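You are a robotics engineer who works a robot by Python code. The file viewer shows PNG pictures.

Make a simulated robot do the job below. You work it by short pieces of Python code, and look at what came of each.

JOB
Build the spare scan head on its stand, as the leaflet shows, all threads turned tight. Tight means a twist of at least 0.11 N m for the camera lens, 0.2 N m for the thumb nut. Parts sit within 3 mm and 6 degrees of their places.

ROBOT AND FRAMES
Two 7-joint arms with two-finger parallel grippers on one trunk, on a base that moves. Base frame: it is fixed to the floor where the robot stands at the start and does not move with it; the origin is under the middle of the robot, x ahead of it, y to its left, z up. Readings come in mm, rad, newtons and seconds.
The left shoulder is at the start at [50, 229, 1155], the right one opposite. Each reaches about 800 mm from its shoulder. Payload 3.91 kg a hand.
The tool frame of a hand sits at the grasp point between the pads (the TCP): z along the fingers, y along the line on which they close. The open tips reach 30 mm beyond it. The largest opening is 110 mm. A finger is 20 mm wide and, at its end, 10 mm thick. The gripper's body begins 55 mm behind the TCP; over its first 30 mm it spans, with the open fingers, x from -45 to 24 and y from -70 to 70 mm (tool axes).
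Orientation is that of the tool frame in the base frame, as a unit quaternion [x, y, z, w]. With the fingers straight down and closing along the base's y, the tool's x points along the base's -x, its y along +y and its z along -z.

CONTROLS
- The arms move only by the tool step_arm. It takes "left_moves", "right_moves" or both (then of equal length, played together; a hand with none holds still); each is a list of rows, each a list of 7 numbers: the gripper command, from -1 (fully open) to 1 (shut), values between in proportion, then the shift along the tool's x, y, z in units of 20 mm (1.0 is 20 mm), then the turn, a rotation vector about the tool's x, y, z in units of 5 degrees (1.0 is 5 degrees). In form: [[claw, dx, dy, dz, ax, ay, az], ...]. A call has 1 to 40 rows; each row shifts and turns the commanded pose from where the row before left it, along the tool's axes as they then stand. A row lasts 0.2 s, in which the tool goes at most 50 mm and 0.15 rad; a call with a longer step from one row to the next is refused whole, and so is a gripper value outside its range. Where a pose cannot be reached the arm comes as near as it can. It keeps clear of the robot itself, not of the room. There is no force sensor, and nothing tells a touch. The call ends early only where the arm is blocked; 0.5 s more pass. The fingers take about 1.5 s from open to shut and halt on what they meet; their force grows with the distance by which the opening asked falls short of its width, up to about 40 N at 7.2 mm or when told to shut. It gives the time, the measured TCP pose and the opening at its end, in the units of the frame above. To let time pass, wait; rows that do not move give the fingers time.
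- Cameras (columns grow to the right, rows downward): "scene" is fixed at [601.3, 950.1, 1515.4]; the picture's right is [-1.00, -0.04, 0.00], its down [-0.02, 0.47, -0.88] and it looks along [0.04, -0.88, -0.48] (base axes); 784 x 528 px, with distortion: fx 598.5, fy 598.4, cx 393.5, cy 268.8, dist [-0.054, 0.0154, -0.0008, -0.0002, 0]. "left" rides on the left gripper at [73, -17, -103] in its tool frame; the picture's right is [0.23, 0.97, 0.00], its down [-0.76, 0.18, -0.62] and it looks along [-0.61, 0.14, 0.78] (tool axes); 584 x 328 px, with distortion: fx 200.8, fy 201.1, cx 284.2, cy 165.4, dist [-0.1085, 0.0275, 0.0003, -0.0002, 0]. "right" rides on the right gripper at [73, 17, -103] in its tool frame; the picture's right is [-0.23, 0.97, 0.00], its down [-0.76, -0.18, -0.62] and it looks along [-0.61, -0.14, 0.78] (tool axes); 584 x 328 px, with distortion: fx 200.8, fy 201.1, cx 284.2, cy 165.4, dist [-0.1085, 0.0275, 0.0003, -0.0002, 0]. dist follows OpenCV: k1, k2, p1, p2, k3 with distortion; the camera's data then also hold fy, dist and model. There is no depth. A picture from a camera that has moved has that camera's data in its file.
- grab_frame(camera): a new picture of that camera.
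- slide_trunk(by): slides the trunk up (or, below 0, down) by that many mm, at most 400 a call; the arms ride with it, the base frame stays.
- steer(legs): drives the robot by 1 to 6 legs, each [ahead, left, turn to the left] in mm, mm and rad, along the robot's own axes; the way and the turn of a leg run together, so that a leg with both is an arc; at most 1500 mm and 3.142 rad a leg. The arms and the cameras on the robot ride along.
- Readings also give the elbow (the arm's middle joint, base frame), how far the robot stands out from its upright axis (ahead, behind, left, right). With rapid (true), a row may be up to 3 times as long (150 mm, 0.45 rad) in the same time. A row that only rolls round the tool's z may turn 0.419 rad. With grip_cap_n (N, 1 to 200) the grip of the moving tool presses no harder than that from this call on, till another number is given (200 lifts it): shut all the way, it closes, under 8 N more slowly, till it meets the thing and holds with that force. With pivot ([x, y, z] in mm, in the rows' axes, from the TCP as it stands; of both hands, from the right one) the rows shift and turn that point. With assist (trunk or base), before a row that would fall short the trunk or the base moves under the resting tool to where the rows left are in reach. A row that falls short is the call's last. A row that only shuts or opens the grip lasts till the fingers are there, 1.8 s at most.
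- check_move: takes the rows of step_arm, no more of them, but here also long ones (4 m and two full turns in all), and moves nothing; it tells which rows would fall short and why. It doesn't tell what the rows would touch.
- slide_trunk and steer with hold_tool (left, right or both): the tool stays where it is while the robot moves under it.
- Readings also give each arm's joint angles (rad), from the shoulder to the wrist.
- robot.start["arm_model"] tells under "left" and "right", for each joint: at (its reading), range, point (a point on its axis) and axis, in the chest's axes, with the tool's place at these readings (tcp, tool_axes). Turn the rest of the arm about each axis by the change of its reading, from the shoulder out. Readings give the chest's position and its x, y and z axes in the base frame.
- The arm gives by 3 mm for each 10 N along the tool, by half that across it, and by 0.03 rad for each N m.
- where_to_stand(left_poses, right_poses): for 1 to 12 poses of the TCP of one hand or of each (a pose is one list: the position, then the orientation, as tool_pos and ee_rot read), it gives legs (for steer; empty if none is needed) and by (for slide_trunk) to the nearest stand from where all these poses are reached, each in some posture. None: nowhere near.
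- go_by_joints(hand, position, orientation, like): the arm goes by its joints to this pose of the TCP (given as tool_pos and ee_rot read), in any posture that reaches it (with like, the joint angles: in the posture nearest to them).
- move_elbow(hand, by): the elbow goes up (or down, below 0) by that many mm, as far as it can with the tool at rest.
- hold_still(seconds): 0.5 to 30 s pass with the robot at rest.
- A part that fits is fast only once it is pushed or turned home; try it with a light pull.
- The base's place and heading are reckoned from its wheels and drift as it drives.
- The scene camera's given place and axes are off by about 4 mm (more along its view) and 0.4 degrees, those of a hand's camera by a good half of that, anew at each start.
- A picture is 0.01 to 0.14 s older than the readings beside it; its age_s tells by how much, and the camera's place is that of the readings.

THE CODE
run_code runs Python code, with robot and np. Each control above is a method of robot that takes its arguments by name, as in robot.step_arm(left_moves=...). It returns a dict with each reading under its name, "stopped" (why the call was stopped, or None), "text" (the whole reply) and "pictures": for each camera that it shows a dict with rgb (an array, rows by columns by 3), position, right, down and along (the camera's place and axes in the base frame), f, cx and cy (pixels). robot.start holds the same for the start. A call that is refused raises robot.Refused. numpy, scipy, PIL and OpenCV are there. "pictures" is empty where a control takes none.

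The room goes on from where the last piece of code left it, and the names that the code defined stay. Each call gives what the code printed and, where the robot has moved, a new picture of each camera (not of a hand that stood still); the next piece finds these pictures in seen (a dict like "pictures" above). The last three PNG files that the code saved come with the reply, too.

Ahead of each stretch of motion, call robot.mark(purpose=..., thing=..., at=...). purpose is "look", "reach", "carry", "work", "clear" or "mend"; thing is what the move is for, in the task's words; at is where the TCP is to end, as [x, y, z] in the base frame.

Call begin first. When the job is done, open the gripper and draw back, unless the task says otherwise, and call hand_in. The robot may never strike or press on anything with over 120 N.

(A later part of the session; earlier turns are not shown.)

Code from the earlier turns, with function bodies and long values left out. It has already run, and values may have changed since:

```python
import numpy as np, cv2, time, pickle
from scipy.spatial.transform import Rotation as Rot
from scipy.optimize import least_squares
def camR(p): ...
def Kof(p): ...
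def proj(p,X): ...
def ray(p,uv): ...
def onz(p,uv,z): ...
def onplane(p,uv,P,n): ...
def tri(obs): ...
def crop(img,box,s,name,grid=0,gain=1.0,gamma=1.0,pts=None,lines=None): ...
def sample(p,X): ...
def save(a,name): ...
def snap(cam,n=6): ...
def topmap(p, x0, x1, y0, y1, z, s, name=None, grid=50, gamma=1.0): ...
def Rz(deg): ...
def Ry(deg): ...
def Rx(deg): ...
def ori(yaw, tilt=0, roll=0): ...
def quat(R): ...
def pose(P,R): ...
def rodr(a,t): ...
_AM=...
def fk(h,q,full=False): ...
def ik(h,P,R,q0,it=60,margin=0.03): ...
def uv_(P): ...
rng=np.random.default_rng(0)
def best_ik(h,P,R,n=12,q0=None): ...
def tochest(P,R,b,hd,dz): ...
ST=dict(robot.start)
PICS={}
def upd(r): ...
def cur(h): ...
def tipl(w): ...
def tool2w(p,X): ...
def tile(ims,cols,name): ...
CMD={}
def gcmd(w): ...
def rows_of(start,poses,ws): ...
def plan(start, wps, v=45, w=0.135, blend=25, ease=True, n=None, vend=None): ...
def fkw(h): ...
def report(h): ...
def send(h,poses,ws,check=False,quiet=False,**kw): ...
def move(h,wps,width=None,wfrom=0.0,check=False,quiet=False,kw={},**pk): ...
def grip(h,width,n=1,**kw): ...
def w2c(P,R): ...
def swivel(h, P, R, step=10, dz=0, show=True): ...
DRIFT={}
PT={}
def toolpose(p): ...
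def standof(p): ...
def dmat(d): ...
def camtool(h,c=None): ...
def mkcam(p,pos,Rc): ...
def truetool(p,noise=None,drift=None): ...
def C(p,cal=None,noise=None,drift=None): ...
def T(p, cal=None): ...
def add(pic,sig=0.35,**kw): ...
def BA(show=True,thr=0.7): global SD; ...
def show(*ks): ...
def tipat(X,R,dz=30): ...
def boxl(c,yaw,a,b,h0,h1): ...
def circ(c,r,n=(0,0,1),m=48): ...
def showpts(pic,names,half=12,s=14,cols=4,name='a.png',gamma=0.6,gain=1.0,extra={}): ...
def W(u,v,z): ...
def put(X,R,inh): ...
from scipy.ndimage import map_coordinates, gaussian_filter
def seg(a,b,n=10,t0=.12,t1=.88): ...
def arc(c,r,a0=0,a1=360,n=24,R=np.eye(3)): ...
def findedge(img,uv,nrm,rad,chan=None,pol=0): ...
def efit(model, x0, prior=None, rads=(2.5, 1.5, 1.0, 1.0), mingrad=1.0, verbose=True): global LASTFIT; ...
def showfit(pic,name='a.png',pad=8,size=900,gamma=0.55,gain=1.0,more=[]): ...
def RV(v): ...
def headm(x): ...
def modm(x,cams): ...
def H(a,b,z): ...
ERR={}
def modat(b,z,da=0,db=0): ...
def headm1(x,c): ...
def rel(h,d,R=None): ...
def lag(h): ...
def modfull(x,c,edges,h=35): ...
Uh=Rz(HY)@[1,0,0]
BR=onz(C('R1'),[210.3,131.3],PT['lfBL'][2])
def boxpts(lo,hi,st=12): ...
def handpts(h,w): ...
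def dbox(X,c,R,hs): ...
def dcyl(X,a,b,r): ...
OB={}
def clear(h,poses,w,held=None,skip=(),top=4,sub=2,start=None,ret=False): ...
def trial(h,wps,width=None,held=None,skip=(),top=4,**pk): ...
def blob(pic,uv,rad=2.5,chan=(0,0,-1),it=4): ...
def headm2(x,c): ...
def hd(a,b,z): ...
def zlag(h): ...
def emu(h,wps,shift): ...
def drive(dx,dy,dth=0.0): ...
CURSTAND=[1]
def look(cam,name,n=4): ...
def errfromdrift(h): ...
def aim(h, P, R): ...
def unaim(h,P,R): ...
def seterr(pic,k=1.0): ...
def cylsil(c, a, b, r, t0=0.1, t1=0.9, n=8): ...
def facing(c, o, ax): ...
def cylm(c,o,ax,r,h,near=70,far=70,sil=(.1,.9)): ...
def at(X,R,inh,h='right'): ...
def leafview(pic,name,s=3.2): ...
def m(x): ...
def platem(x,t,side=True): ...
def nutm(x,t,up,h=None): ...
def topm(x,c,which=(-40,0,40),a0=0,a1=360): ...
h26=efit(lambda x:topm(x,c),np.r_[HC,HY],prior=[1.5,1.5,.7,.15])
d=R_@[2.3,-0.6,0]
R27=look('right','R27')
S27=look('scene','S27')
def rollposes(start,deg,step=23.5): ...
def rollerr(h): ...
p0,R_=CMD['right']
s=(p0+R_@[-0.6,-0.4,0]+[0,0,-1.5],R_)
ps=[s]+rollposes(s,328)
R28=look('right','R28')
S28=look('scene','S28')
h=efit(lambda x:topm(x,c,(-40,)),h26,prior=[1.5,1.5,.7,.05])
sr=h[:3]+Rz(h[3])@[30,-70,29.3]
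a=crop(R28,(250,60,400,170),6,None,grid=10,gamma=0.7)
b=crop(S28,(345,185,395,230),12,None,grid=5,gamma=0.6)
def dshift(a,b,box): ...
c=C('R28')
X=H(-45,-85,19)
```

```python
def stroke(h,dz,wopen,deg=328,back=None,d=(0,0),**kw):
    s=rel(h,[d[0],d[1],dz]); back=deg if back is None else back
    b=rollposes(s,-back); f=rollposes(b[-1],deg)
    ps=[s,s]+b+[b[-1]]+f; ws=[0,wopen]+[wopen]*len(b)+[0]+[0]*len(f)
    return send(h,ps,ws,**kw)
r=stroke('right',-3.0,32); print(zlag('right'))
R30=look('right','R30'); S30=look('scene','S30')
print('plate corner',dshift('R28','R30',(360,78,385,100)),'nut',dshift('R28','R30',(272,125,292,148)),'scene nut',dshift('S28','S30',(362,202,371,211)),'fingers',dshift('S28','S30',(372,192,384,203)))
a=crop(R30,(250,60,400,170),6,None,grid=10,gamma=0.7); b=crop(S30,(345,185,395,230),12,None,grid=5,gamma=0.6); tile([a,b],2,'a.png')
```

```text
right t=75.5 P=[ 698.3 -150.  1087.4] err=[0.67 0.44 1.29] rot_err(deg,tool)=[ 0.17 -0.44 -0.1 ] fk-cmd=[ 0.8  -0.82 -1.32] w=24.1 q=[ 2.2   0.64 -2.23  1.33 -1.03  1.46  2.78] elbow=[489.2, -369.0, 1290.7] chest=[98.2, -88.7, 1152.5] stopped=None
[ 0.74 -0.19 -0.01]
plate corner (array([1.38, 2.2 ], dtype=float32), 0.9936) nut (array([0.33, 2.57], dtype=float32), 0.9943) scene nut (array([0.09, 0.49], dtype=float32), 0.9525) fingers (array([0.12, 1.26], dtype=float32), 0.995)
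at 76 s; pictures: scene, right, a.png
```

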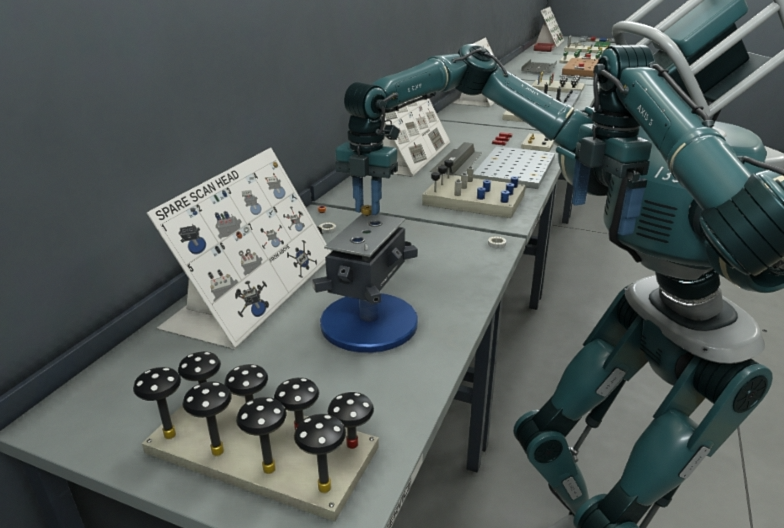

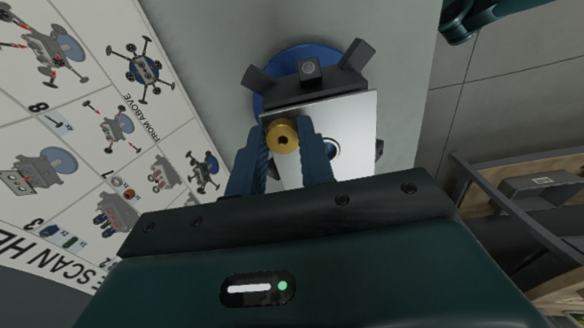

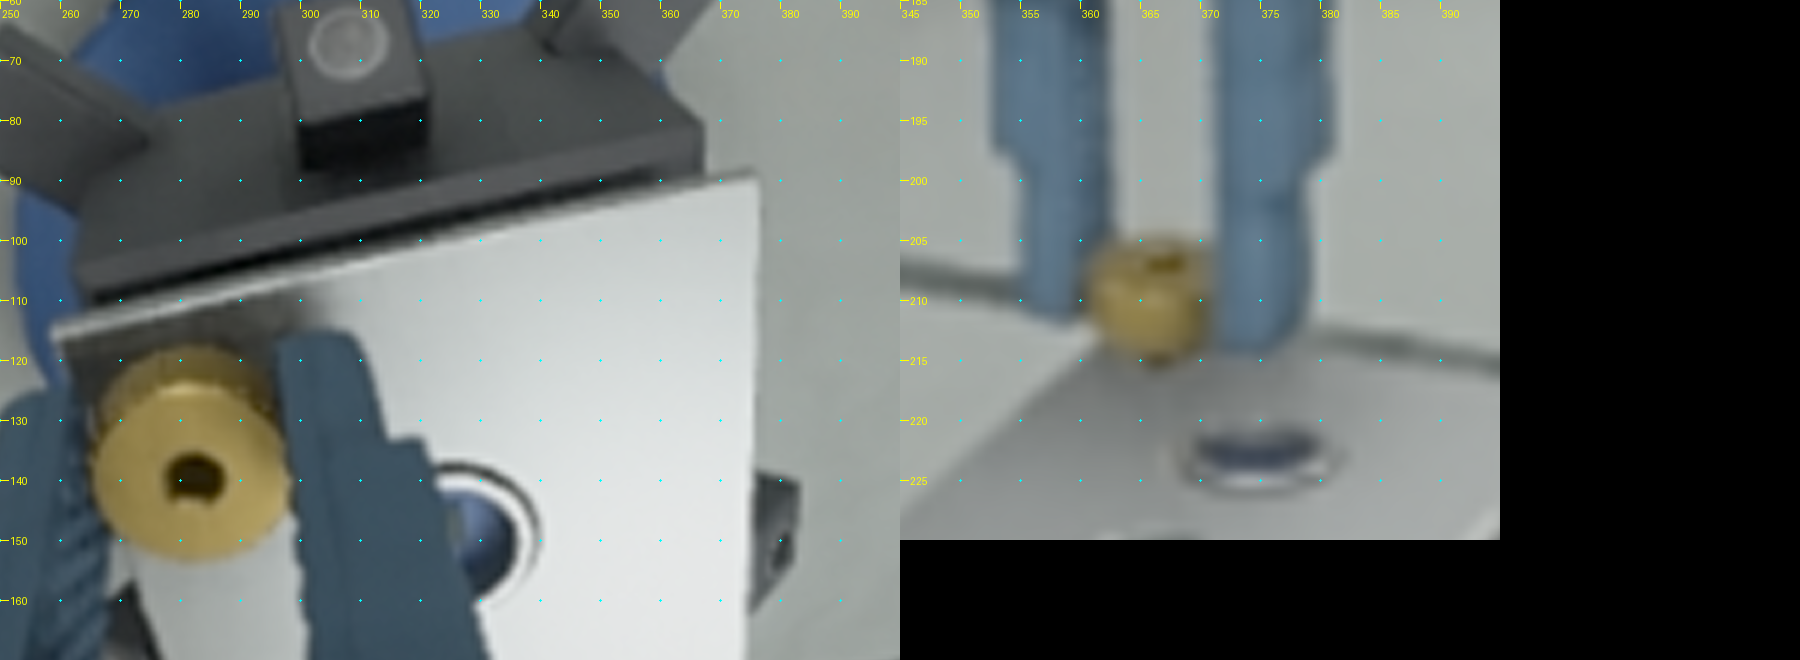

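```python
def camroll(p):
    P,R=toolpose(p); return np.degrees(Rot.from_matrix(CMD[p['cam']][1].T@R).as_rotvec())
prev=30; n=30
for k in range(5):
    r=stroke('right',-0.9 if k else -0.5,32,deg=335,back=328 if k==0 else 335,d=(0.7,0.5) if k==0 else (0,0),step=None) if False else None
    s=rel('right',[0.7*(k==0),0.5*(k==0),-0.92 if k else -0.5]); b=rollposes(s,-(328 if k==0 else 335),23.95); f=rollposes(b[-1],335,23.95)
    r=send('right',[s,s]+b+[b[-1]]+f,[0,32]+[32]*len(b)+[0]+[0]*len(f),quiet=True)
    n+=1; p=look('right',f'R{n}',2); q=look('scene',f'S{n}',4)
    print(k,'lag',zlag('right'),'roll',camroll(p),'q7',ST['right_joint angles'][6],'w',ST['right_width'],'nut in hand',dshift('R30',f'R{n}',(272,127,292,150))[0],'nut scene',dshift('S30',f'S{n}',(362,203,371,212))[0],'fing',dshift('S30',f'S{n}',(372,193,384,204))[0],r['stopped'])
    if r['stopped'] or camroll(p)[2]<-0.6: break
a=crop(p,(250,60,400,170),6,None,grid=10,gamma=0.7); b=crop(q,(345,185,395,230),12,None,grid=5,gamma=0.6); tile([a,b],2,'a.png')
```

```text
0 lag [ 0.24 -0.11  0.12] roll [-0.28 -0.32  0.03] q7 2.899 w 24.1 nut in hand [-0.1  -1.16] nut scene [0.41 0.36] fing [-0.36  0.72] None
1 lag [ 0.8   0.21 -0.01] roll [-0.19  0.02  0.14] q7 2.899 w 24.0 nut in hand [-0.08 -1.19] nut scene [0.34 0.92] fing [-0.39  0.93] None
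2 lag [0.57 1.37 0.56] roll [-0.1  -0.1   0.26] q7 2.906 w 24.0 nut in hand [-0.48 -2.24] nut scene [0.06 1.13] fing [-0.68  1.48] None
3 lag [ 0.52 -0.84  0.87] roll [-0.12  0.18 -0.19] q7 2.904 w 24.0 nut in hand [ 0.05 -0.11] nut scene [0.57 1.47] fing [0.1  1.47] None
4 lag [ 0.27  0.12 -0.04] roll [-0.15 -0.2   0.19] q7 2.911 w 24.0 nut in hand [-0.08 -0.05] nut scene [0.45 1.38] fing [-0.33  2.33] None
at 114 s; pictures: scene, right, a.png
```

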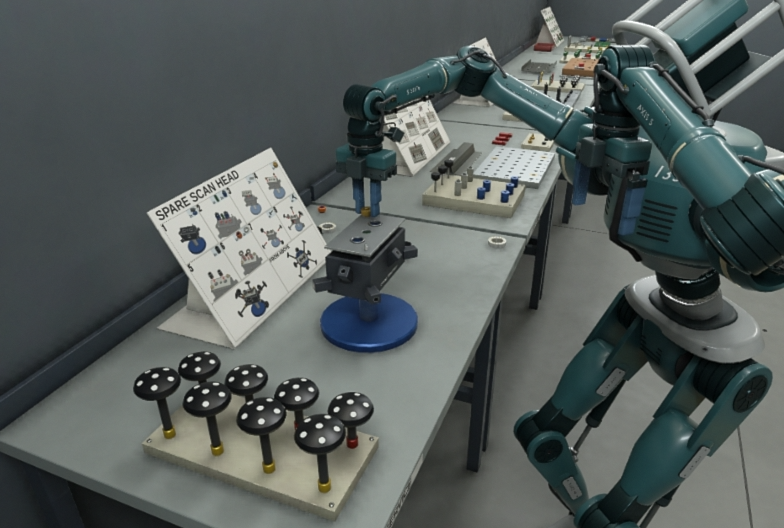

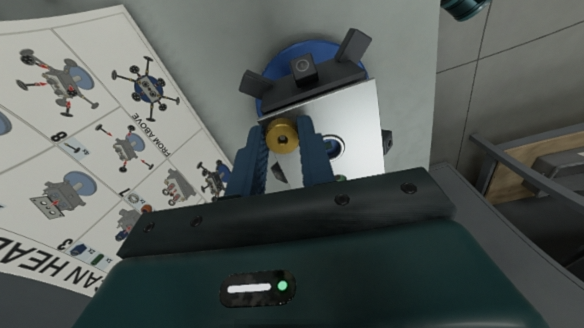

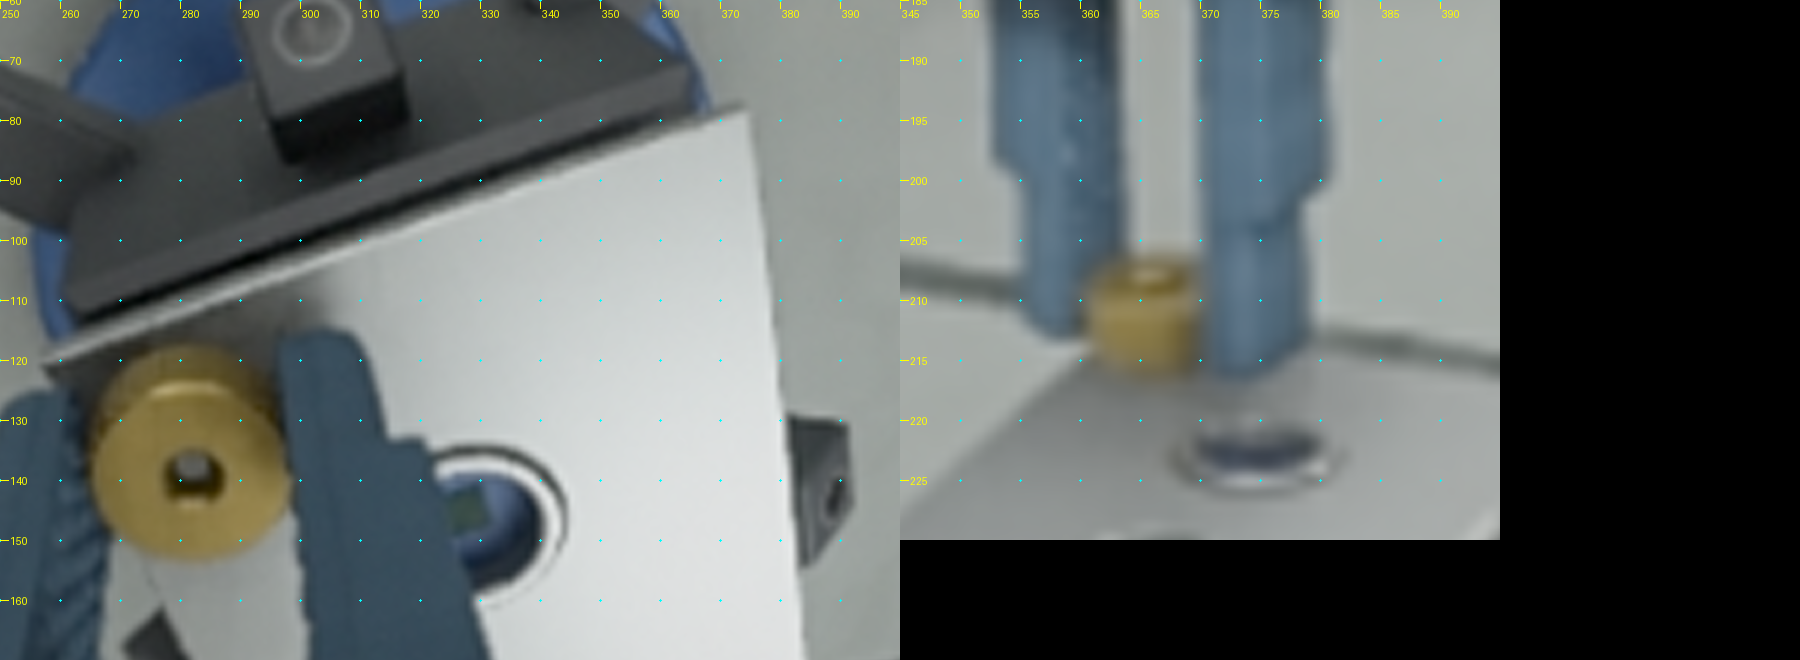

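```python
def regrip_turn(h,dz,wopen,back,fwd,d=(0,0),**kw):
    s=rel(h,[d[0],d[1],dz]); b=rollposes(s,-back,23.95); f=rollposes(b[-1],fwd,23.95)
    return send(h,[s,s]+b+[b[-1]]+f,[0,wopen]+[wopen]*len(b)+[0]+[0]*len(f),quiet=True,**kw)
for k in range(2):
    r=regrip_turn('right',-0.85,32,335,335)
    n+=1; p=look('right',f'R{n}',2); q=look('scene',f'S{n}',4)
    print(n,'lag',zlag('right'),'roll',camroll(p),rollerr('right'),'q7',ST['right_joint angles'][6],'w',ST['right_width'],'nut in hand',dshift('R30',f'R{n}',(272,127,292,150))[0],'fing',dshift('S35',f'S{n}',(372,195,384,206))[0],r['stopped'])
    if r['stopped'] or camroll(p)[2]<-0.45: break
a=crop(p,(250,100,320,170),9,None,grid=10,gamma=0.7); b=crop(q,(345,185,395,230),12,None,grid=5,gamma=0.6); tile([a,b],2,'a.png')
```

```text
36 lag [-0.97 -0.66  0.84] roll [-0.16  0.01  0.34] 0.27808478864009634 q7 2.916 w 24.3 nut in hand [0.14 1.32] fing [ 0.38 -0.01] None
37 lag [-1.62 -1.47  0.69] roll [-0.13  0.08 -0.33] -0.39035024589551615 q7 2.909 w 24.3 nut in hand [0.52 3.33] fing [0.65 0.24] None
at 130 s; pictures: scene, a.png
```

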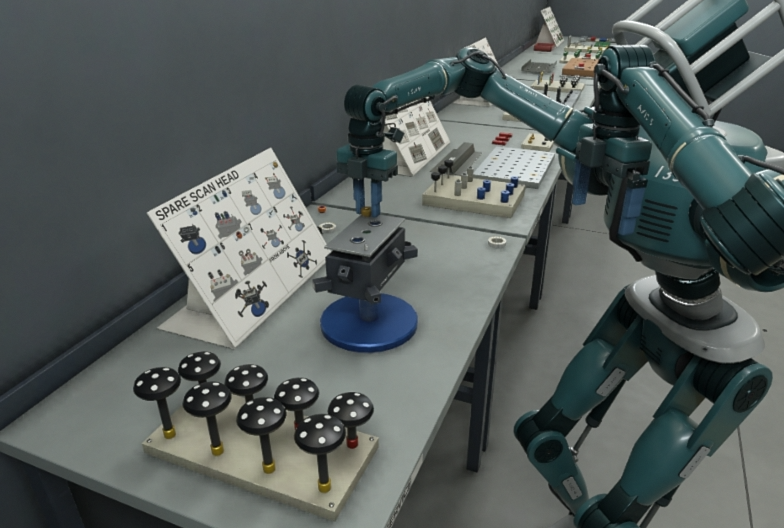

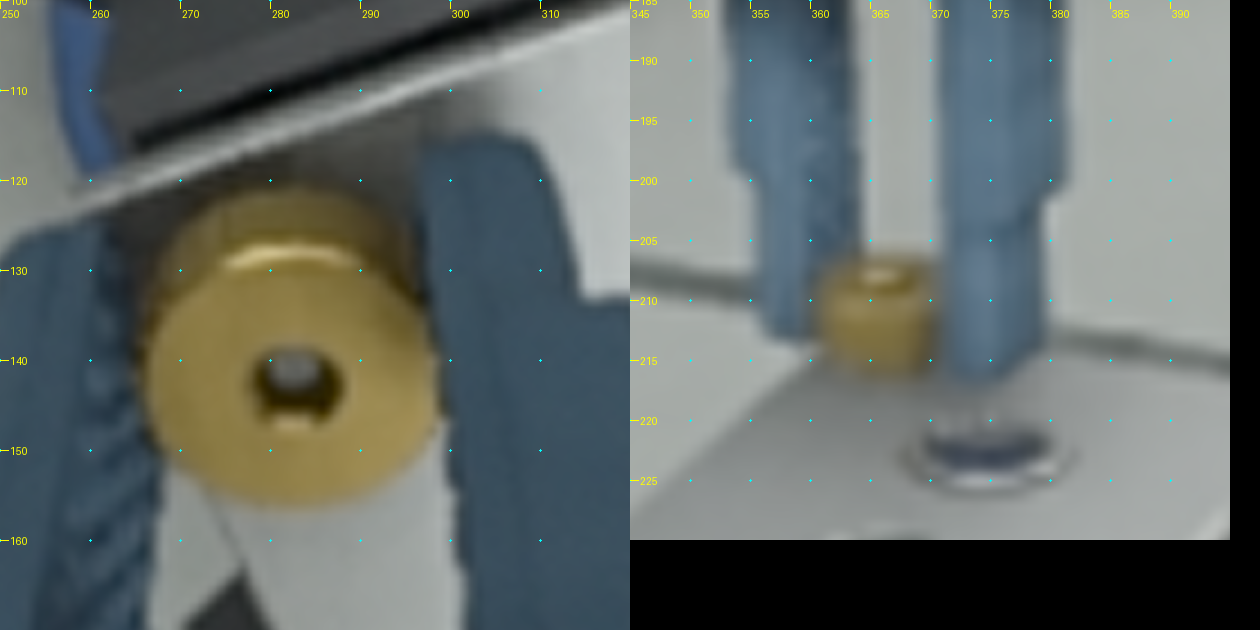

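```python
ims=[]
for k in(32,33,34,35,36,37):
    d=dshift('R30',f'R{k}',(272,127,292,150))[0]; cx,cy=282.3+d[0],139.8+d[1]
    im=crop(PICS[f'R{k}'],(cx-9,cy-9,cx+9,cy+9),12,None,gamma=0.7,pts=[(cx,cy)]); ims.append(im)
for k in(32,33,34,35,36,37): ims.append(crop(PICS[f'S{k}'],(357,202,375,220),12,None,gamma=0.7,grid=5))
tile(ims,6,'a.png')
for k in(28,30,31,32,33,34,35,36,37):
    a=PICS[f'S{k}']['rgb']; y=(a[...,0]-a[...,2])[200:222,363:369].mean(1); y=y-np.median(y[:3]); yy=np.arange(200,222)
    hf=y.max()/2; i=np.where(y>hf)[0]; t0=np.interp(hf,y[i[0]-1:i[0]+1],yy[i[0]-1:i[0]+1]); t1=np.interp(hf,y[i[-1]:i[-1]+2][::-1],yy[i[-1]:i[-1]+2][::-1]); print(k,round(t0,2),round(t1,2))
print(proj(C('S0'),np.array([H(30,-70,19),H(30,-70,32),H(30,-70,29.3)])))
```

```text
28 204.93 213.77
30 205.66 214.24
31 205.82 214.68
32 206.22 215.2
33 206.66 215.51
34 206.87 215.85
35 206.88 215.84
36 206.75 215.87
37 206.65 215.92
[[367.15 215.42]
 [367.   209.4 ]
 [367.03 210.65]]
at 130 s; pictures: a.png
```

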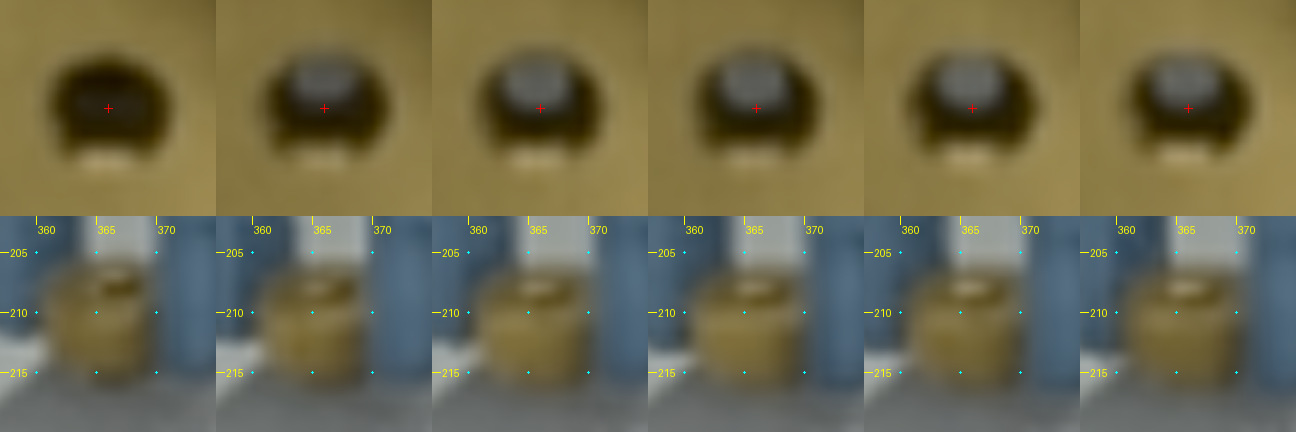

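```python
def relrot(a,b,h='right',verbose=True):
    # rotation of the hand between two pictures, from far features
    pa,pb=PICS[a],PICS[b]; A=pa['rgb'].mean(2); B=pb['rgb'].mean(2); m=np.zeros(A.shape,np.uint8); m[8:150,8:225]=255; m[8:150,400:576]=255; m[150:300,8:90]=255; m[150:300,490:576]=255
    A8=np.clip(A*1.2,0,255).astype(np.uint8); B8=np.clip(B*1.2*A.mean()/B.mean(),0,255).astype(np.uint8)
    p=cv2.goodFeaturesToTrack(A8,150,0.01,6,mask=m); q,st,er=cv2.calcOpticalFlowPyrLK(A8,B8,p,None,winSize=(13,13),maxLevel=2,criteria=(3,50,1e-4))
    p=p[st[:,0]==1,0]; q=q[st[:,0]==1,0]; t=T(pa); ra,rb=ray(t,p),ray(t,q); o=np.asarray(t['position'])
    c=C(pa); Xw=onz(c,p,900); D=np.clip(np.linalg.norm(Xw-c['position'],axis=1),250,900); X=o+ra*D[:,None]
    def f(x): return np.r_[(proj(t,(X-x[3:])@RV(x[:3]))-q).ravel()/0.1,x[3:]/1.0]
    s=least_squares(f,np.zeros(6),loss='cauchy'); 
    if verbose: print(a,b,'turn(deg, tool)',s.x[:3].round(3),'shift',s.x[3:],'n',len(p))
    return s.x
R37b=look('right','R37b',6)
r=grip('right',32); R38=look('right','R38',6); print(camroll(R37b),camroll(R38))
x=relrot('R37b','R38')
def hp(p,box,s=12):
    a=p['rgb']; g=a.mean(2); hh=(g-gaussian_filter(g,2.0))*8+128; return crop(np.repeat(hh[...,None],3,2),box,s,None,grid=5)
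tile([hp(R37b,(260,112,305,162)),hp(R38,(260,112,305,162)),crop(R38,(260,112,305,162),12,None,gamma=.6)],3,'a.png')
```

```text
right t=130.4 P=[ 699.3 -151.8 1080.9] err=[ 0.97 -1.86  0.67] rot_err(deg,tool)=[-0.22  0.14  0.28] fk-cmd=[-0.24 -2.07  0.83] w=32.1 q=[ 2.16  0.65 -2.19  1.32 -1.07  1.49  2.92] elbow=[493.3, -369.8, 1286.9] chest=[96.4, -88.7, 1154.6] stopped=None
[-0.13  0.08 -0.33] [-0.17  0.07  0.33]
R37b R38 turn(deg, tool) [ 0.03 -0.04  0.66] shift [-0.42 -1.79 -0.1 ] n 150
at 130 s; pictures: scene, right, a.png
```

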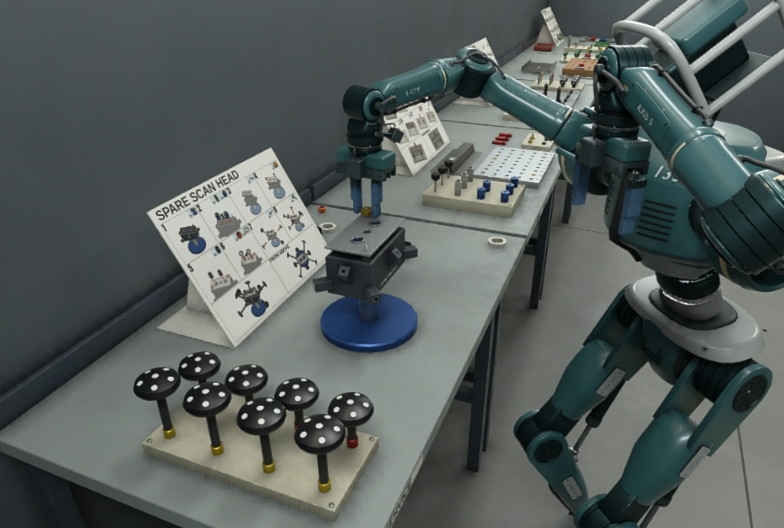

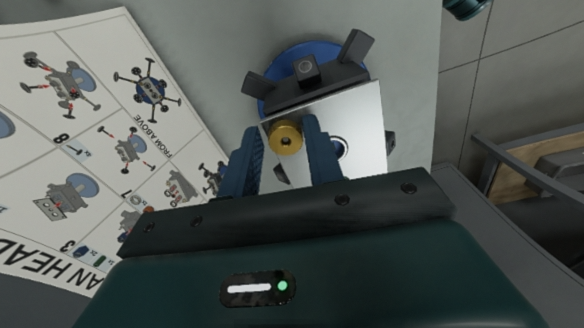

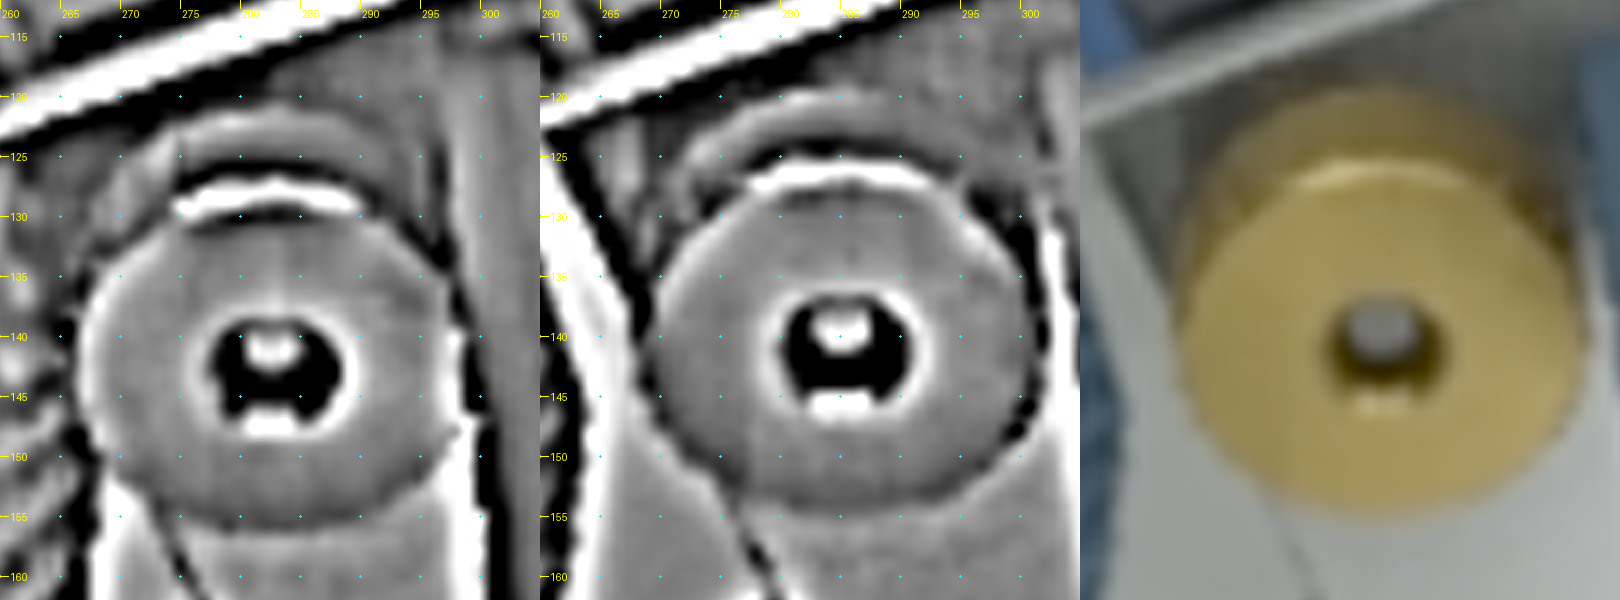

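```python
report('right'); show('nut2','lens2','cap','ring2')
def sweep(na,nb,box,us):
    ca,cb=C(na),C(nb); x0,y0,x1,y1=box; X,Y=np.meshgrid(np.arange(x0,x1),np.arange(y0,y1)); uv=np.stack([X,Y],-1).astype(float)
    A=PICS[na]['rgb'].mean(2)[y0:y1,x0:x1]; f=lambda g:(gaussian_filter(g,1.0)-gaussian_filter(g,5))[8:-8,8:-8]; a=f(A); out=[]
    for u in us:
        P=onplane(ca,uv,Uh*u,Uh); b=f(sample(cb,P).mean(2)); out.append((a*b).sum()/np.sqrt((a*a).sum()*(b*b).sum()))
    return np.array(out)
us=np.arange(1116,1230,4.)
for box in((430,50,570,160),(470,120,575,230)):
    s=sweep('R8','R9',box,us); print(us[s.argmax()],s.round(2))
tile([hp(PICS['R8'],(340,0,584,250),3),hp(PICS['R9'],(340,0,584,250),3)],2,'a.png')
for tilt in(0,8):
    ps=[pose(*tipat(PT['nut2']-[0,0,8],ori(-19,tilt))),pose(H(-30,70,55),ori(0))]
    print(tilt,robot.where_to_stand(right_poses=ps)['text'])
```

```text
right t=130.4 P=[ 699.3 -151.8 1080.9] err=[ 0.97 -1.86  0.67] rot_err(deg,tool)=[-0.22  0.14  0.28] fk-cmd=[-0.24 -2.07  0.83] w=32.1 q=[ 2.16  0.65 -2.19  1.32 -1.07  1.49  2.92] elbow=[493.3, -369.8, 1286.9] chest=[96.4, -88.7, 1154.6] stopped=None
nut2 [ 960.42 -501.2   853.36] uv [1072.64 -151.85] sd [1.13 0.57 0.59]
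lens2 [ 864.27 -456.06  875.7 ] uv [ 966.93 -141.41] sd [1.06 0.66 1.22]
cap [ 881.85 -652.51  854.74] uv [1049.08 -320.72] sd [0.45 0.51 0.61]
ring2 [ 847.28 -530.78  850.73] uv [ 975.86 -217.51] sd [0.36 0.35 0.49]
1120.0 [ 0.03  0.08  0.06  0.02 -0.   -0.01 -0.    0.01  0.01  0.02  0.02  0.   -0.01 -0.01 -0.01 -0.02 -0.03 -0.04 -0.04 -0.03 -0.01  0.    0.01  0.01
  0.01  0.01  0.01  0.    0.  ]
1200.0 [ 0.02  0.    0.02 -0.03  0.01 -0.01 -0.01 -0.02 -0.02  0.04  0.02  0.01 -0.03 -0.02 -0.02 -0.02 -0.04 -0.05 -0.04  0.01  0.05  0.07  0.06  0.06
  0.05  0.02 -0.   -0.01 -0.01]
0 legs: [[150.0, -75.0, 0.0], [0.0, 0.0, 0.524]]
by: -200.0
8 legs: [[150.0, -75.0, 0.0], [0.0, 0.0, 0.524]]
by: -200.0
at 130 s; pictures: scene, a.png
```

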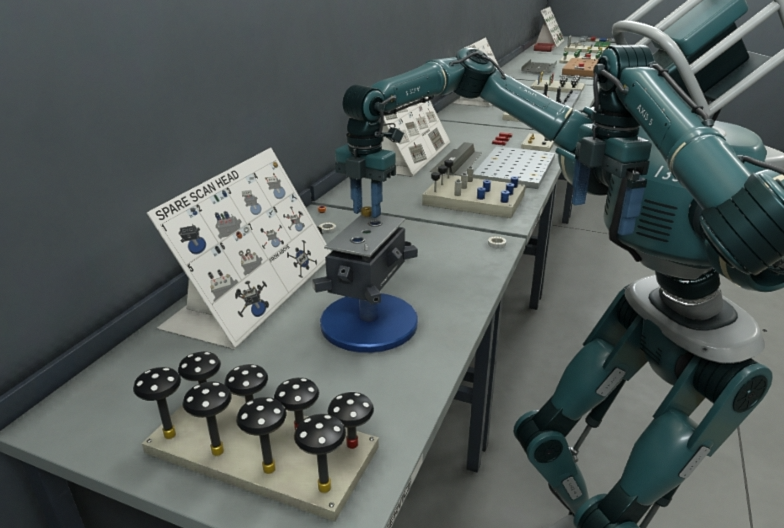

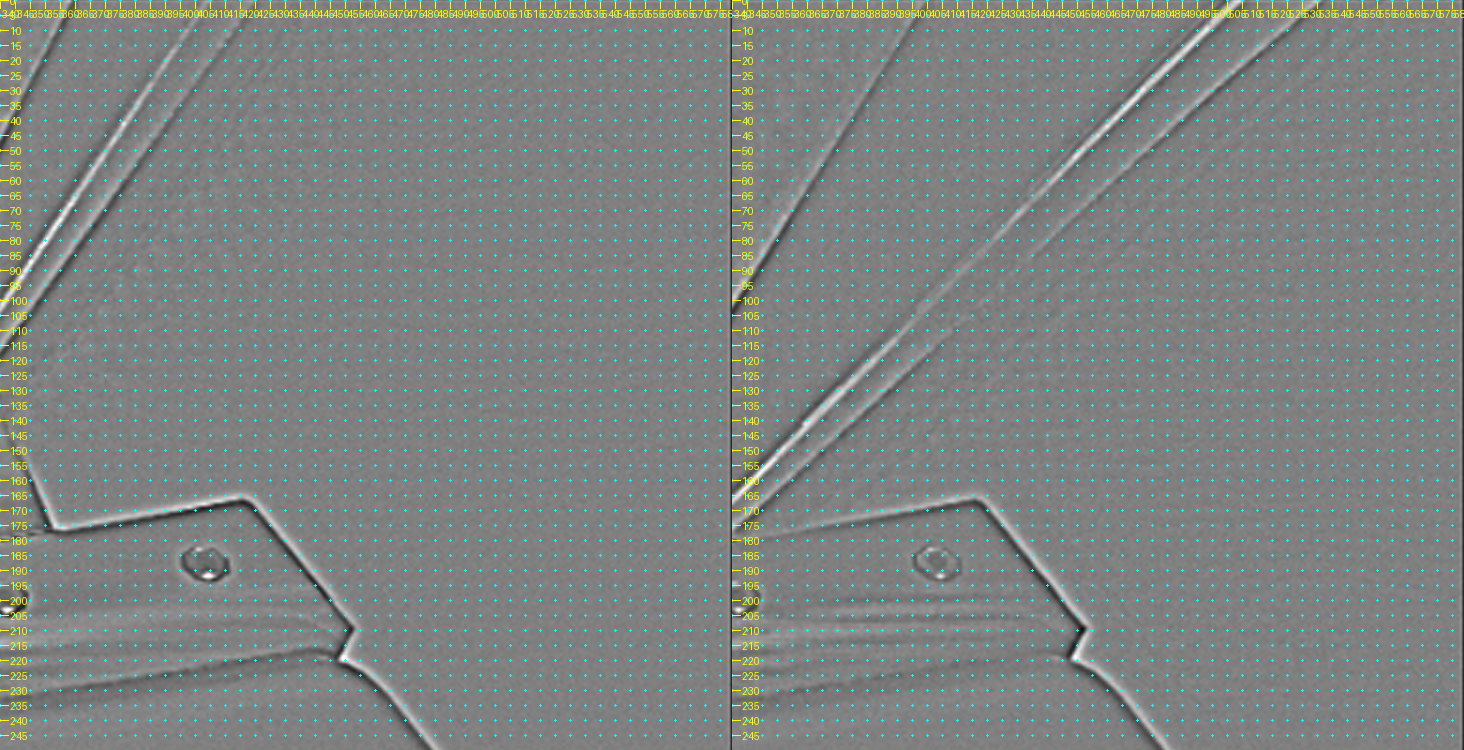

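```python
def post(h,P,R,base,hd_,dz,sgn=1,n=40):
    p,r=tochest(P,R,base,hd_,dz); m=_AM[h]; best=None
    for i in range(n):
        q=rng.uniform(m['rng'][:,0],m['rng'][:,1]); q[5]=abs(q[5])*sgn; q,ep,er=ik(h,p,r,q,it=40,margin=0.0)
        if ep<0.5 and er<0.005 and q[5]*sgn>0 and q[2]<0.8 and q[0]>-0.6:
            mg=np.minimum(q-m['rng'][:,0],m['rng'][:,1]-q)[:6].min()
            if best is None or mg>best[0]: best=(round(mg,2),q)
    return best
b3=W(282,-100,0); print(b3)
for dz in(0,110):
    for nm,P,R in(('nut2',PT['nut2']+[0,0,22],ori(-19,2)),('nut2 up',PT['nut2']+[-20,5,90],ori(-19,2)),('studL',H(-30,70,60),ori(0)),('lens1',[629,-374,895],ori(-19)),('lens1 up',[629,-374,950],ori(-19)),('lens2',PT['lens2']+[0,0,18],ori(-19)),('lensR',H(0,-40,95),ori(0)),('lensL',H(0,40,95),ori(0)),('cap',PT['cap']+[0,0,22],ori(-35,15)),('ring2',PT['ring2']+[0,0,22],ori(-35,0))):
        print(dz,nm,post('right',P,R,b3,35,dz))
```

```text
[ 232.44 -188.4     0.  ]
0 nut2 (np.float64(0.68), array([ 1.31,  1.26, -1.55,  0.8 , -1.49,  1.33, -2.66]))
0 nut2 up (np.float64(0.54), array([ 1.61,  1.39, -1.71,  1.04, -1.54,  1.46, -2.55]))
0 studL (np.float64(0.51), array([ 2.08,  0.45, -1.91,  1.54, -1.11,  1.5 , -1.54]))
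0 lens1 (np.float64(0.03), array([ 2.49,  2.26, -2.5 ,  2.48, -2.01,  1.9 , -1.8 ]))
0 lens1 up (np.float64(0.0), array([-0.07,  2.57, -0.65,  2.51, -1.13,  0.45, -1.86]))
0 lens2 (np.float64(0.69), array([-0.46,  1.64,  0.16,  1.48, -1.48,  1.28, -2.28]))
0 lensR (np.float64(0.42), array([ 2.27,  0.79, -1.93,  1.87, -1.07,  1.59, -1.54]))
0 lensL (np.float64(0.45), array([ 2.3 ,  0.5 , -2.12,  1.56, -0.94,  1.46, -1.68]))
0 cap (np.float64(0.84), array([ 1.3 ,  1.73, -1.7 ,  1.2 , -1.57,  1.02, -2.4 ]))
0 ring2 (np.float64(0.83), array([ 0.73,  1.69, -1.14,  1.42, -1.42,  1.18, -2.19]))
110 nut2 (np.float64(0.41), array([ 0.78,  0.93, -0.47,  0.44, -2.14,  1.31, -2.88]))
110 nut2 up (np.float64(0.73), array([ 0.95,  1.28, -1.18,  0.92, -1.6 ,  1.28, -2.6 ]))
110 studL (np.float64(0.62), array([ 1.88,  0.47, -1.95,  1.62, -1.3 ,  1.33, -1.46]))
110 lens1 (np.float64(0.22), array([ 0.1 ,  1.68, -0.96,  2.29, -2.13,  0.88, -1.34]))
110 lens1 up (np.float64(0.11), array([ 0.69,  1.79, -1.36,  2.4 , -1.97,  1.01, -1.45]))
110 lens2 (np.float64(0.96), array([ 1.07,  1.42, -1.6 ,  1.32, -1.51,  1.05, -2.31]))
110 lensR (np.float64(0.49), array([ 1.87,  0.86, -1.77,  1.99, -1.38,  1.52, -1.43]))
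110 lensL (np.float64(0.38), array([ 1.69,  0.64, -1.58,  1.68, -1.47,  1.62, -1.48]))
110 cap (np.float64(0.95), array([ 0.57,  1.52, -1.34,  0.99, -1.32,  0.7 , -2.47]))
110 ring2 (np.float64(1.05), array([ 0.58,  1.49, -1.21,  1.24, -1.41,  0.96, -2.24]))
at 130 s; pictures: none, as the robot has not moved
```

```python
a=crop(PICS['S1'],(540,250,720,430),4,None,grid=20,gamma=0.6); b=crop(PICS['S19'],(604,260,784,440),4,None,grid=20,gamma=0.6); tile([a,b],2,'a.png')
def robcam(n):
    p=C(n); bx,by,th=PICS[n]['base']; A=Rz(np.degrees(th)); return mkcam(p,A.T@(p['position']-[bx,by,0]),camR(p)@A)
ra,rb=robcam('S1'),robcam('S19')
for nm,u1,u2 in(('hip cap',(680,371),(751,386)),('thigh label',(622,452),(690,468))):
    print(nm,tri([(ra,u1),(rb,u2)]))
```

```text
hip cap (array([-88.33, 173.08, 794.49]), array([[-0.03,  0.13],
       [ 0.03, -0.13]]))
thigh label (array([ 26.86, 192.43, 636.01]), array([[ 0.11, -0.44],
       [-0.11,  0.43]]))
at 130 s; pictures: a.png
```

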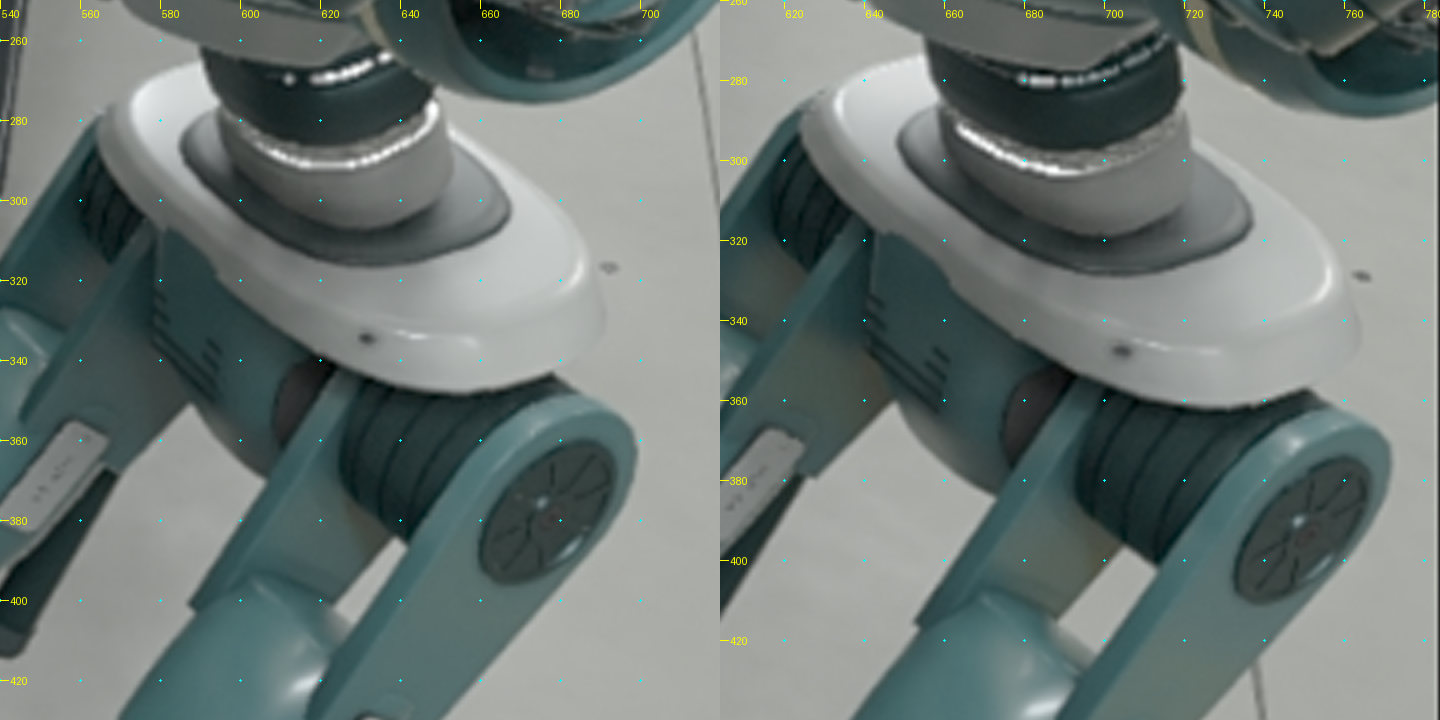

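```python
P0,R0_=CMD['right']; y0=np.degrees(np.arctan2(-R0_[1,0],-R0_[0,0])); print('yaw',y0)
OB['studs']=lambda X:np.minimum(dcyl(X,H(-30,70,0),H(-30,70,30),4),dcyl(X,H(30,-70,19),H(30,-70,33),12))
yw=y0-360
wps=[(P0+[0,0,28],R0_),(P0+hd(0,-20,62),ori(yw+50)),(W(712,-80,1135),ori(yw+150)),(W(714,-200,1100),ori(yw+230)),(W(715,-250,1080),ori(-33))]
print(yw+230)
wps=[(np.array(P,float),R) for P,R in wps]
ps=plan(CMD['right'],wps,v=40,w=0.38,blend=12); clear('right',ps,34,start=CMD['right'],sub=4)
rows=rows_of(CMD['right'],ps,[40]*len(ps)); print(len(ps),np.abs(np.array(rows)[:,4:]).max()*5)
r=robot.check_move(right_moves=rows); print(r['text'])
b3=W(276,-100,0); b0=np.array(ST['robot x, y, heading'])
ride=[(np.r_[b0[:2]+(b3[:2]-b0[:2])*s,0]+Rz(s*(35-np.degrees(b0[2])))@(ps[-1][0]-np.r_[b0[:2],0]),Rz(s*14)@ps[-1][1]) for s in np.linspace(0,1,8)]
clear('right',ride,40); print(uv_(ride[-1][0]))
```

```text
yaw 63.11004304540922
-66.88995695459079
clearance: [('studs', (4.7, 1, 'tip')), ('mod1', (7.9, 1, 'tip')), ('head', (27.9, 1, 'tip')), ('lens1', (179.7, 14, 'tip'))]
14 21.832692770653154
every row is in reach
clearance: [('leaflet', (93.5, 8, 'tip')), ('lens1', (175.3, 3, 'tip')), ('wall', (178.2, 8, 'wrist')), ('table', (212.0, 4, 'tip'))]
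[ 897.09 -153.91 1080.  ]
at 130 s; pictures: scene
```

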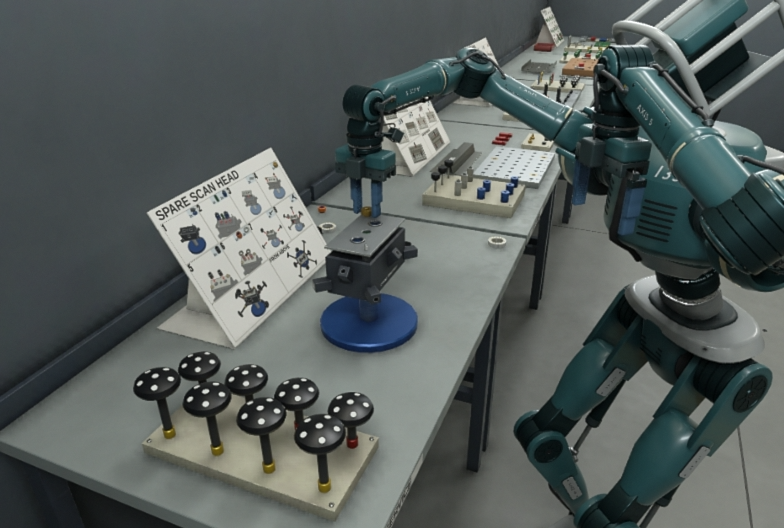

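```python
robot.mark(purpose='reach',thing='second thumb nut',at=list(PT['nut2']+[0,0,22]))
r=send('right',ps,[40]*len(ps),rapid=True)
if not r['stopped']:
    r=drive(b3[0]-b0[0],b3[1]-b0[1],np.radians(35)-b0[2]); CURSTAND[0]=3; DRIFT[3]=DRIFT[2].copy()
    R39=look('right','R39'); L39=look('left','L39'); S39=look('scene','S39')
    CMD['right']=toolpose(R39); CMD['left']=toolpose(L39); ERR['right']=(np.zeros(3),np.eye(3))
    showpts('R39',['nut2','lens2','ring2','cap'],half=24,s=14,cols=2,gamma=0.6)
```

```text
right t=133.6 P=[ 590.7 -476.  1080.7] err=[ 0.16 -1.67  0.7 ] rot_err(deg,tool)=[-0.14 -0.08 -0.23] fk-cmd=[-0.25 -1.92  0.43] w=39.9 q=[ 2.23  1.66 -1.8   1.72 -1.56  2.   -2.13] elbow=[331.6, -576.4, 1146.9] chest=[97.8, -88.5, 1152.7] stopped=None
t: 139.6
left_tool_pos: [383.6, 51.6, 1190.6]
left_ee_rot: [-0.294, 0.956, 0.001, 0.0]
left_width: 109.9
left_joint angles: [1.988, 0.553, -1.157, 2.08, 2.225, -1.901, 1.719]
left_elbow: [247.5, 295.0, 1268.6]
right_tool_pos: [781.7, -446.1, 1081.2]
right_ee_rot: [0.171, 0.985, 0.0, 0.001]
right_width: 39.9
right_joint angles: [2.229, 1.653, -1.799, 1.724, -1.559, 1.998, -2.121]
right_elbow: [554.0, -600.9, 1147.1]
trunk travel left (down, up): [-373.0, 130.0]
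robot x, y, heading: [214.1, -184.2, 0.593]
stands out: [381.0, 295.0, 443.0, 595.0]
chest position: [214.5, -182.0, 1153.5]
chest axes: [[0.8272, 0.5619, 0.0], [-0.5619, 0.8272, 0.0], [0.0, 0.0, 1.0]]
stopped in leg 1: the robot was blocked (the scanner: something stands in the base's way); the commanded pose is now the measured one
at 140 s; pictures: scene, right, left, a.png
```

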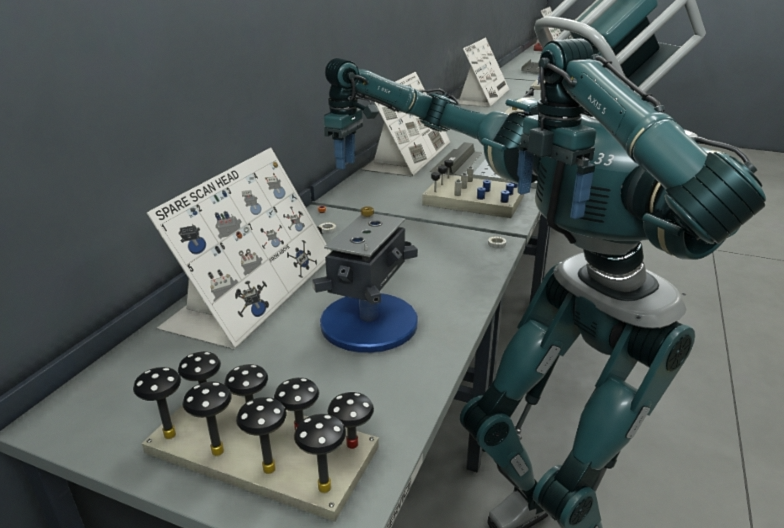

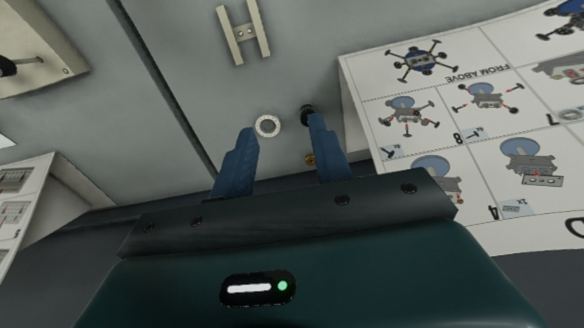

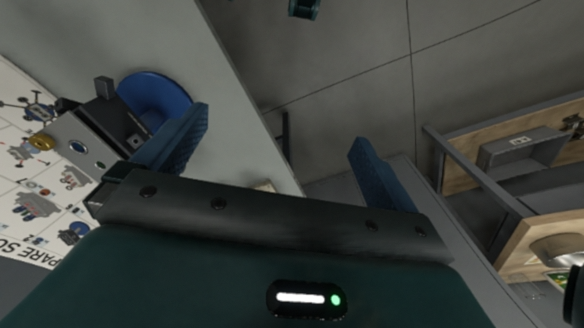

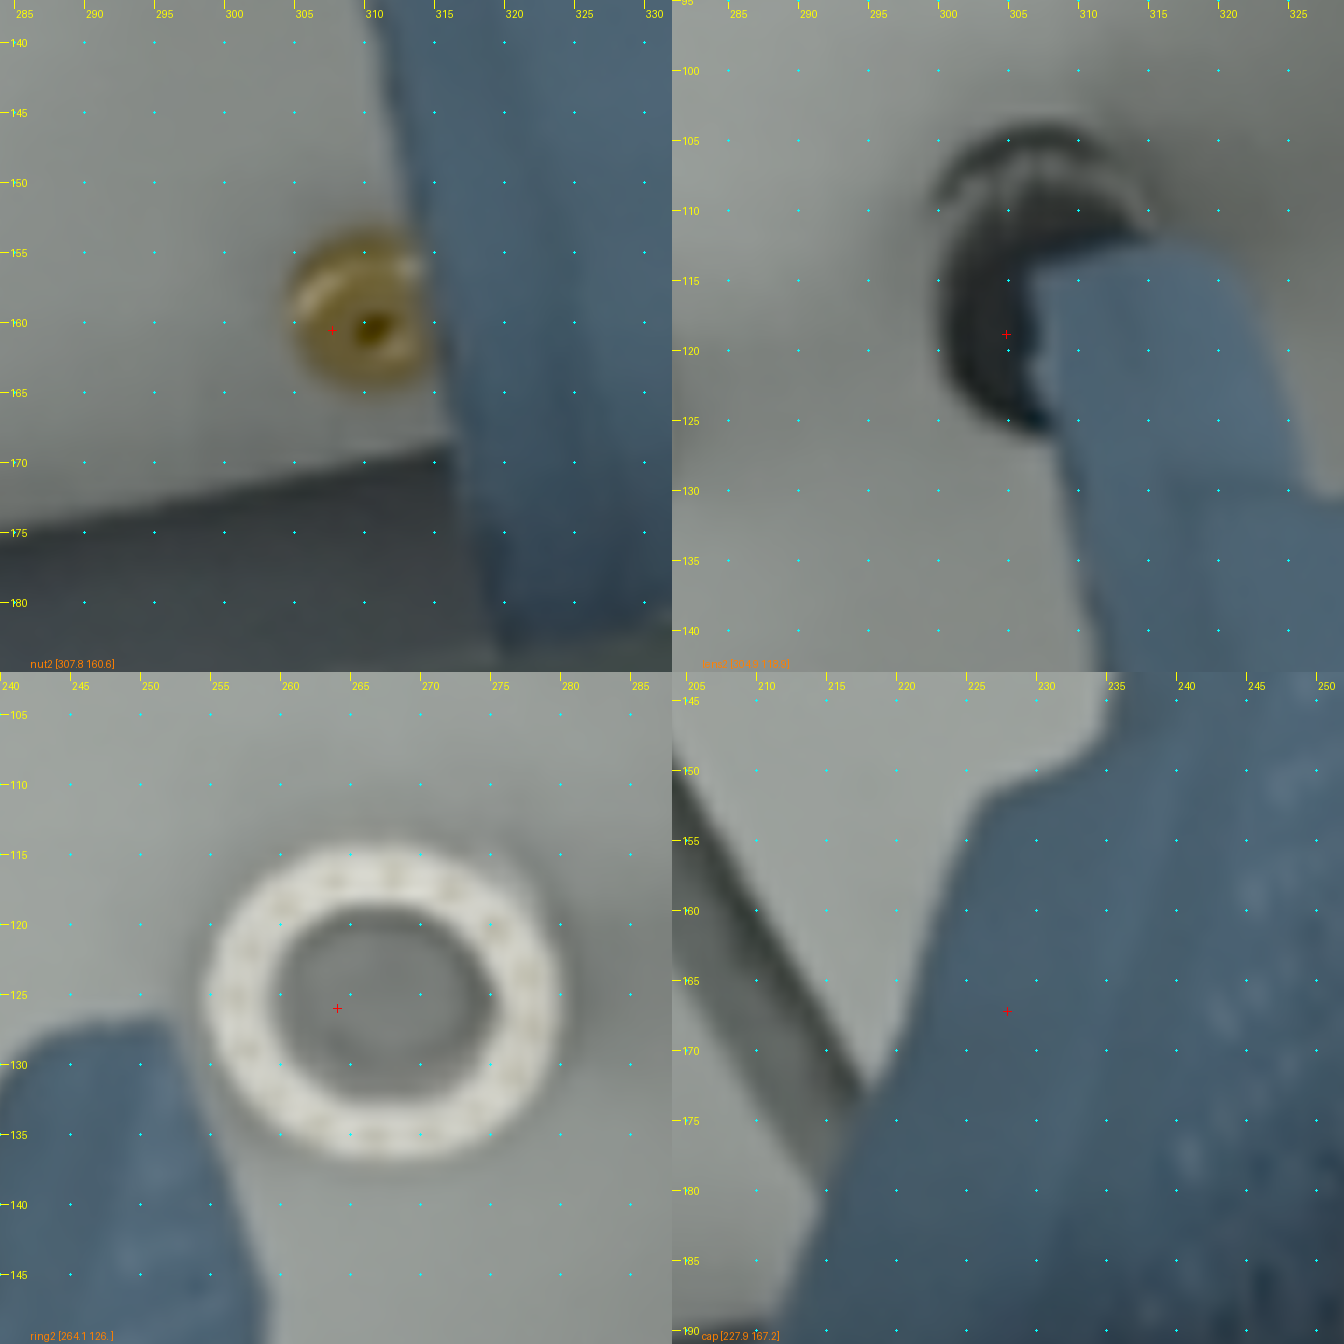

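```python
print('head',dshift('S38' if 'S38' in PICS else 'S37','S39',(325,262,415,345)),'rack',dshift('S0','S39',(140,350,380,520)),'leaflet',dshift('S0','S39',(160,170,300,330)))
EX={'lfBR':BR}
ims=[]
for n_ in('R1','R16','R26','R39'):
    uv=proj(C(n_),BR); x0,y0=int(uv[0])-12,int(uv[1])-12; ims.append(crop(PICS[n_],(x0,y0,x0+24,y0+24),14,None,grid=5,gamma=0.8,pts=[uv]))
for k in('sockN','hole','studR'):
    uv=proj(C('L39'),PT[k]); x0,y0=int(uv[0])-12,int(uv[1])-12; ims.append(crop(L39,(x0,y0,x0+24,y0+24),14,None,grid=5,gamma=0.6,pts=[uv]))
tile(ims,4,'a.png')
```

```text
head (array([-0.08,  0.06], dtype=float32), 0.9884) rack (array([-0.01,  0.02], dtype=float32), 0.9988) leaflet (array([-0.02,  0.01], dtype=float32), 0.9993)
at 140 s; pictures: a.png
```

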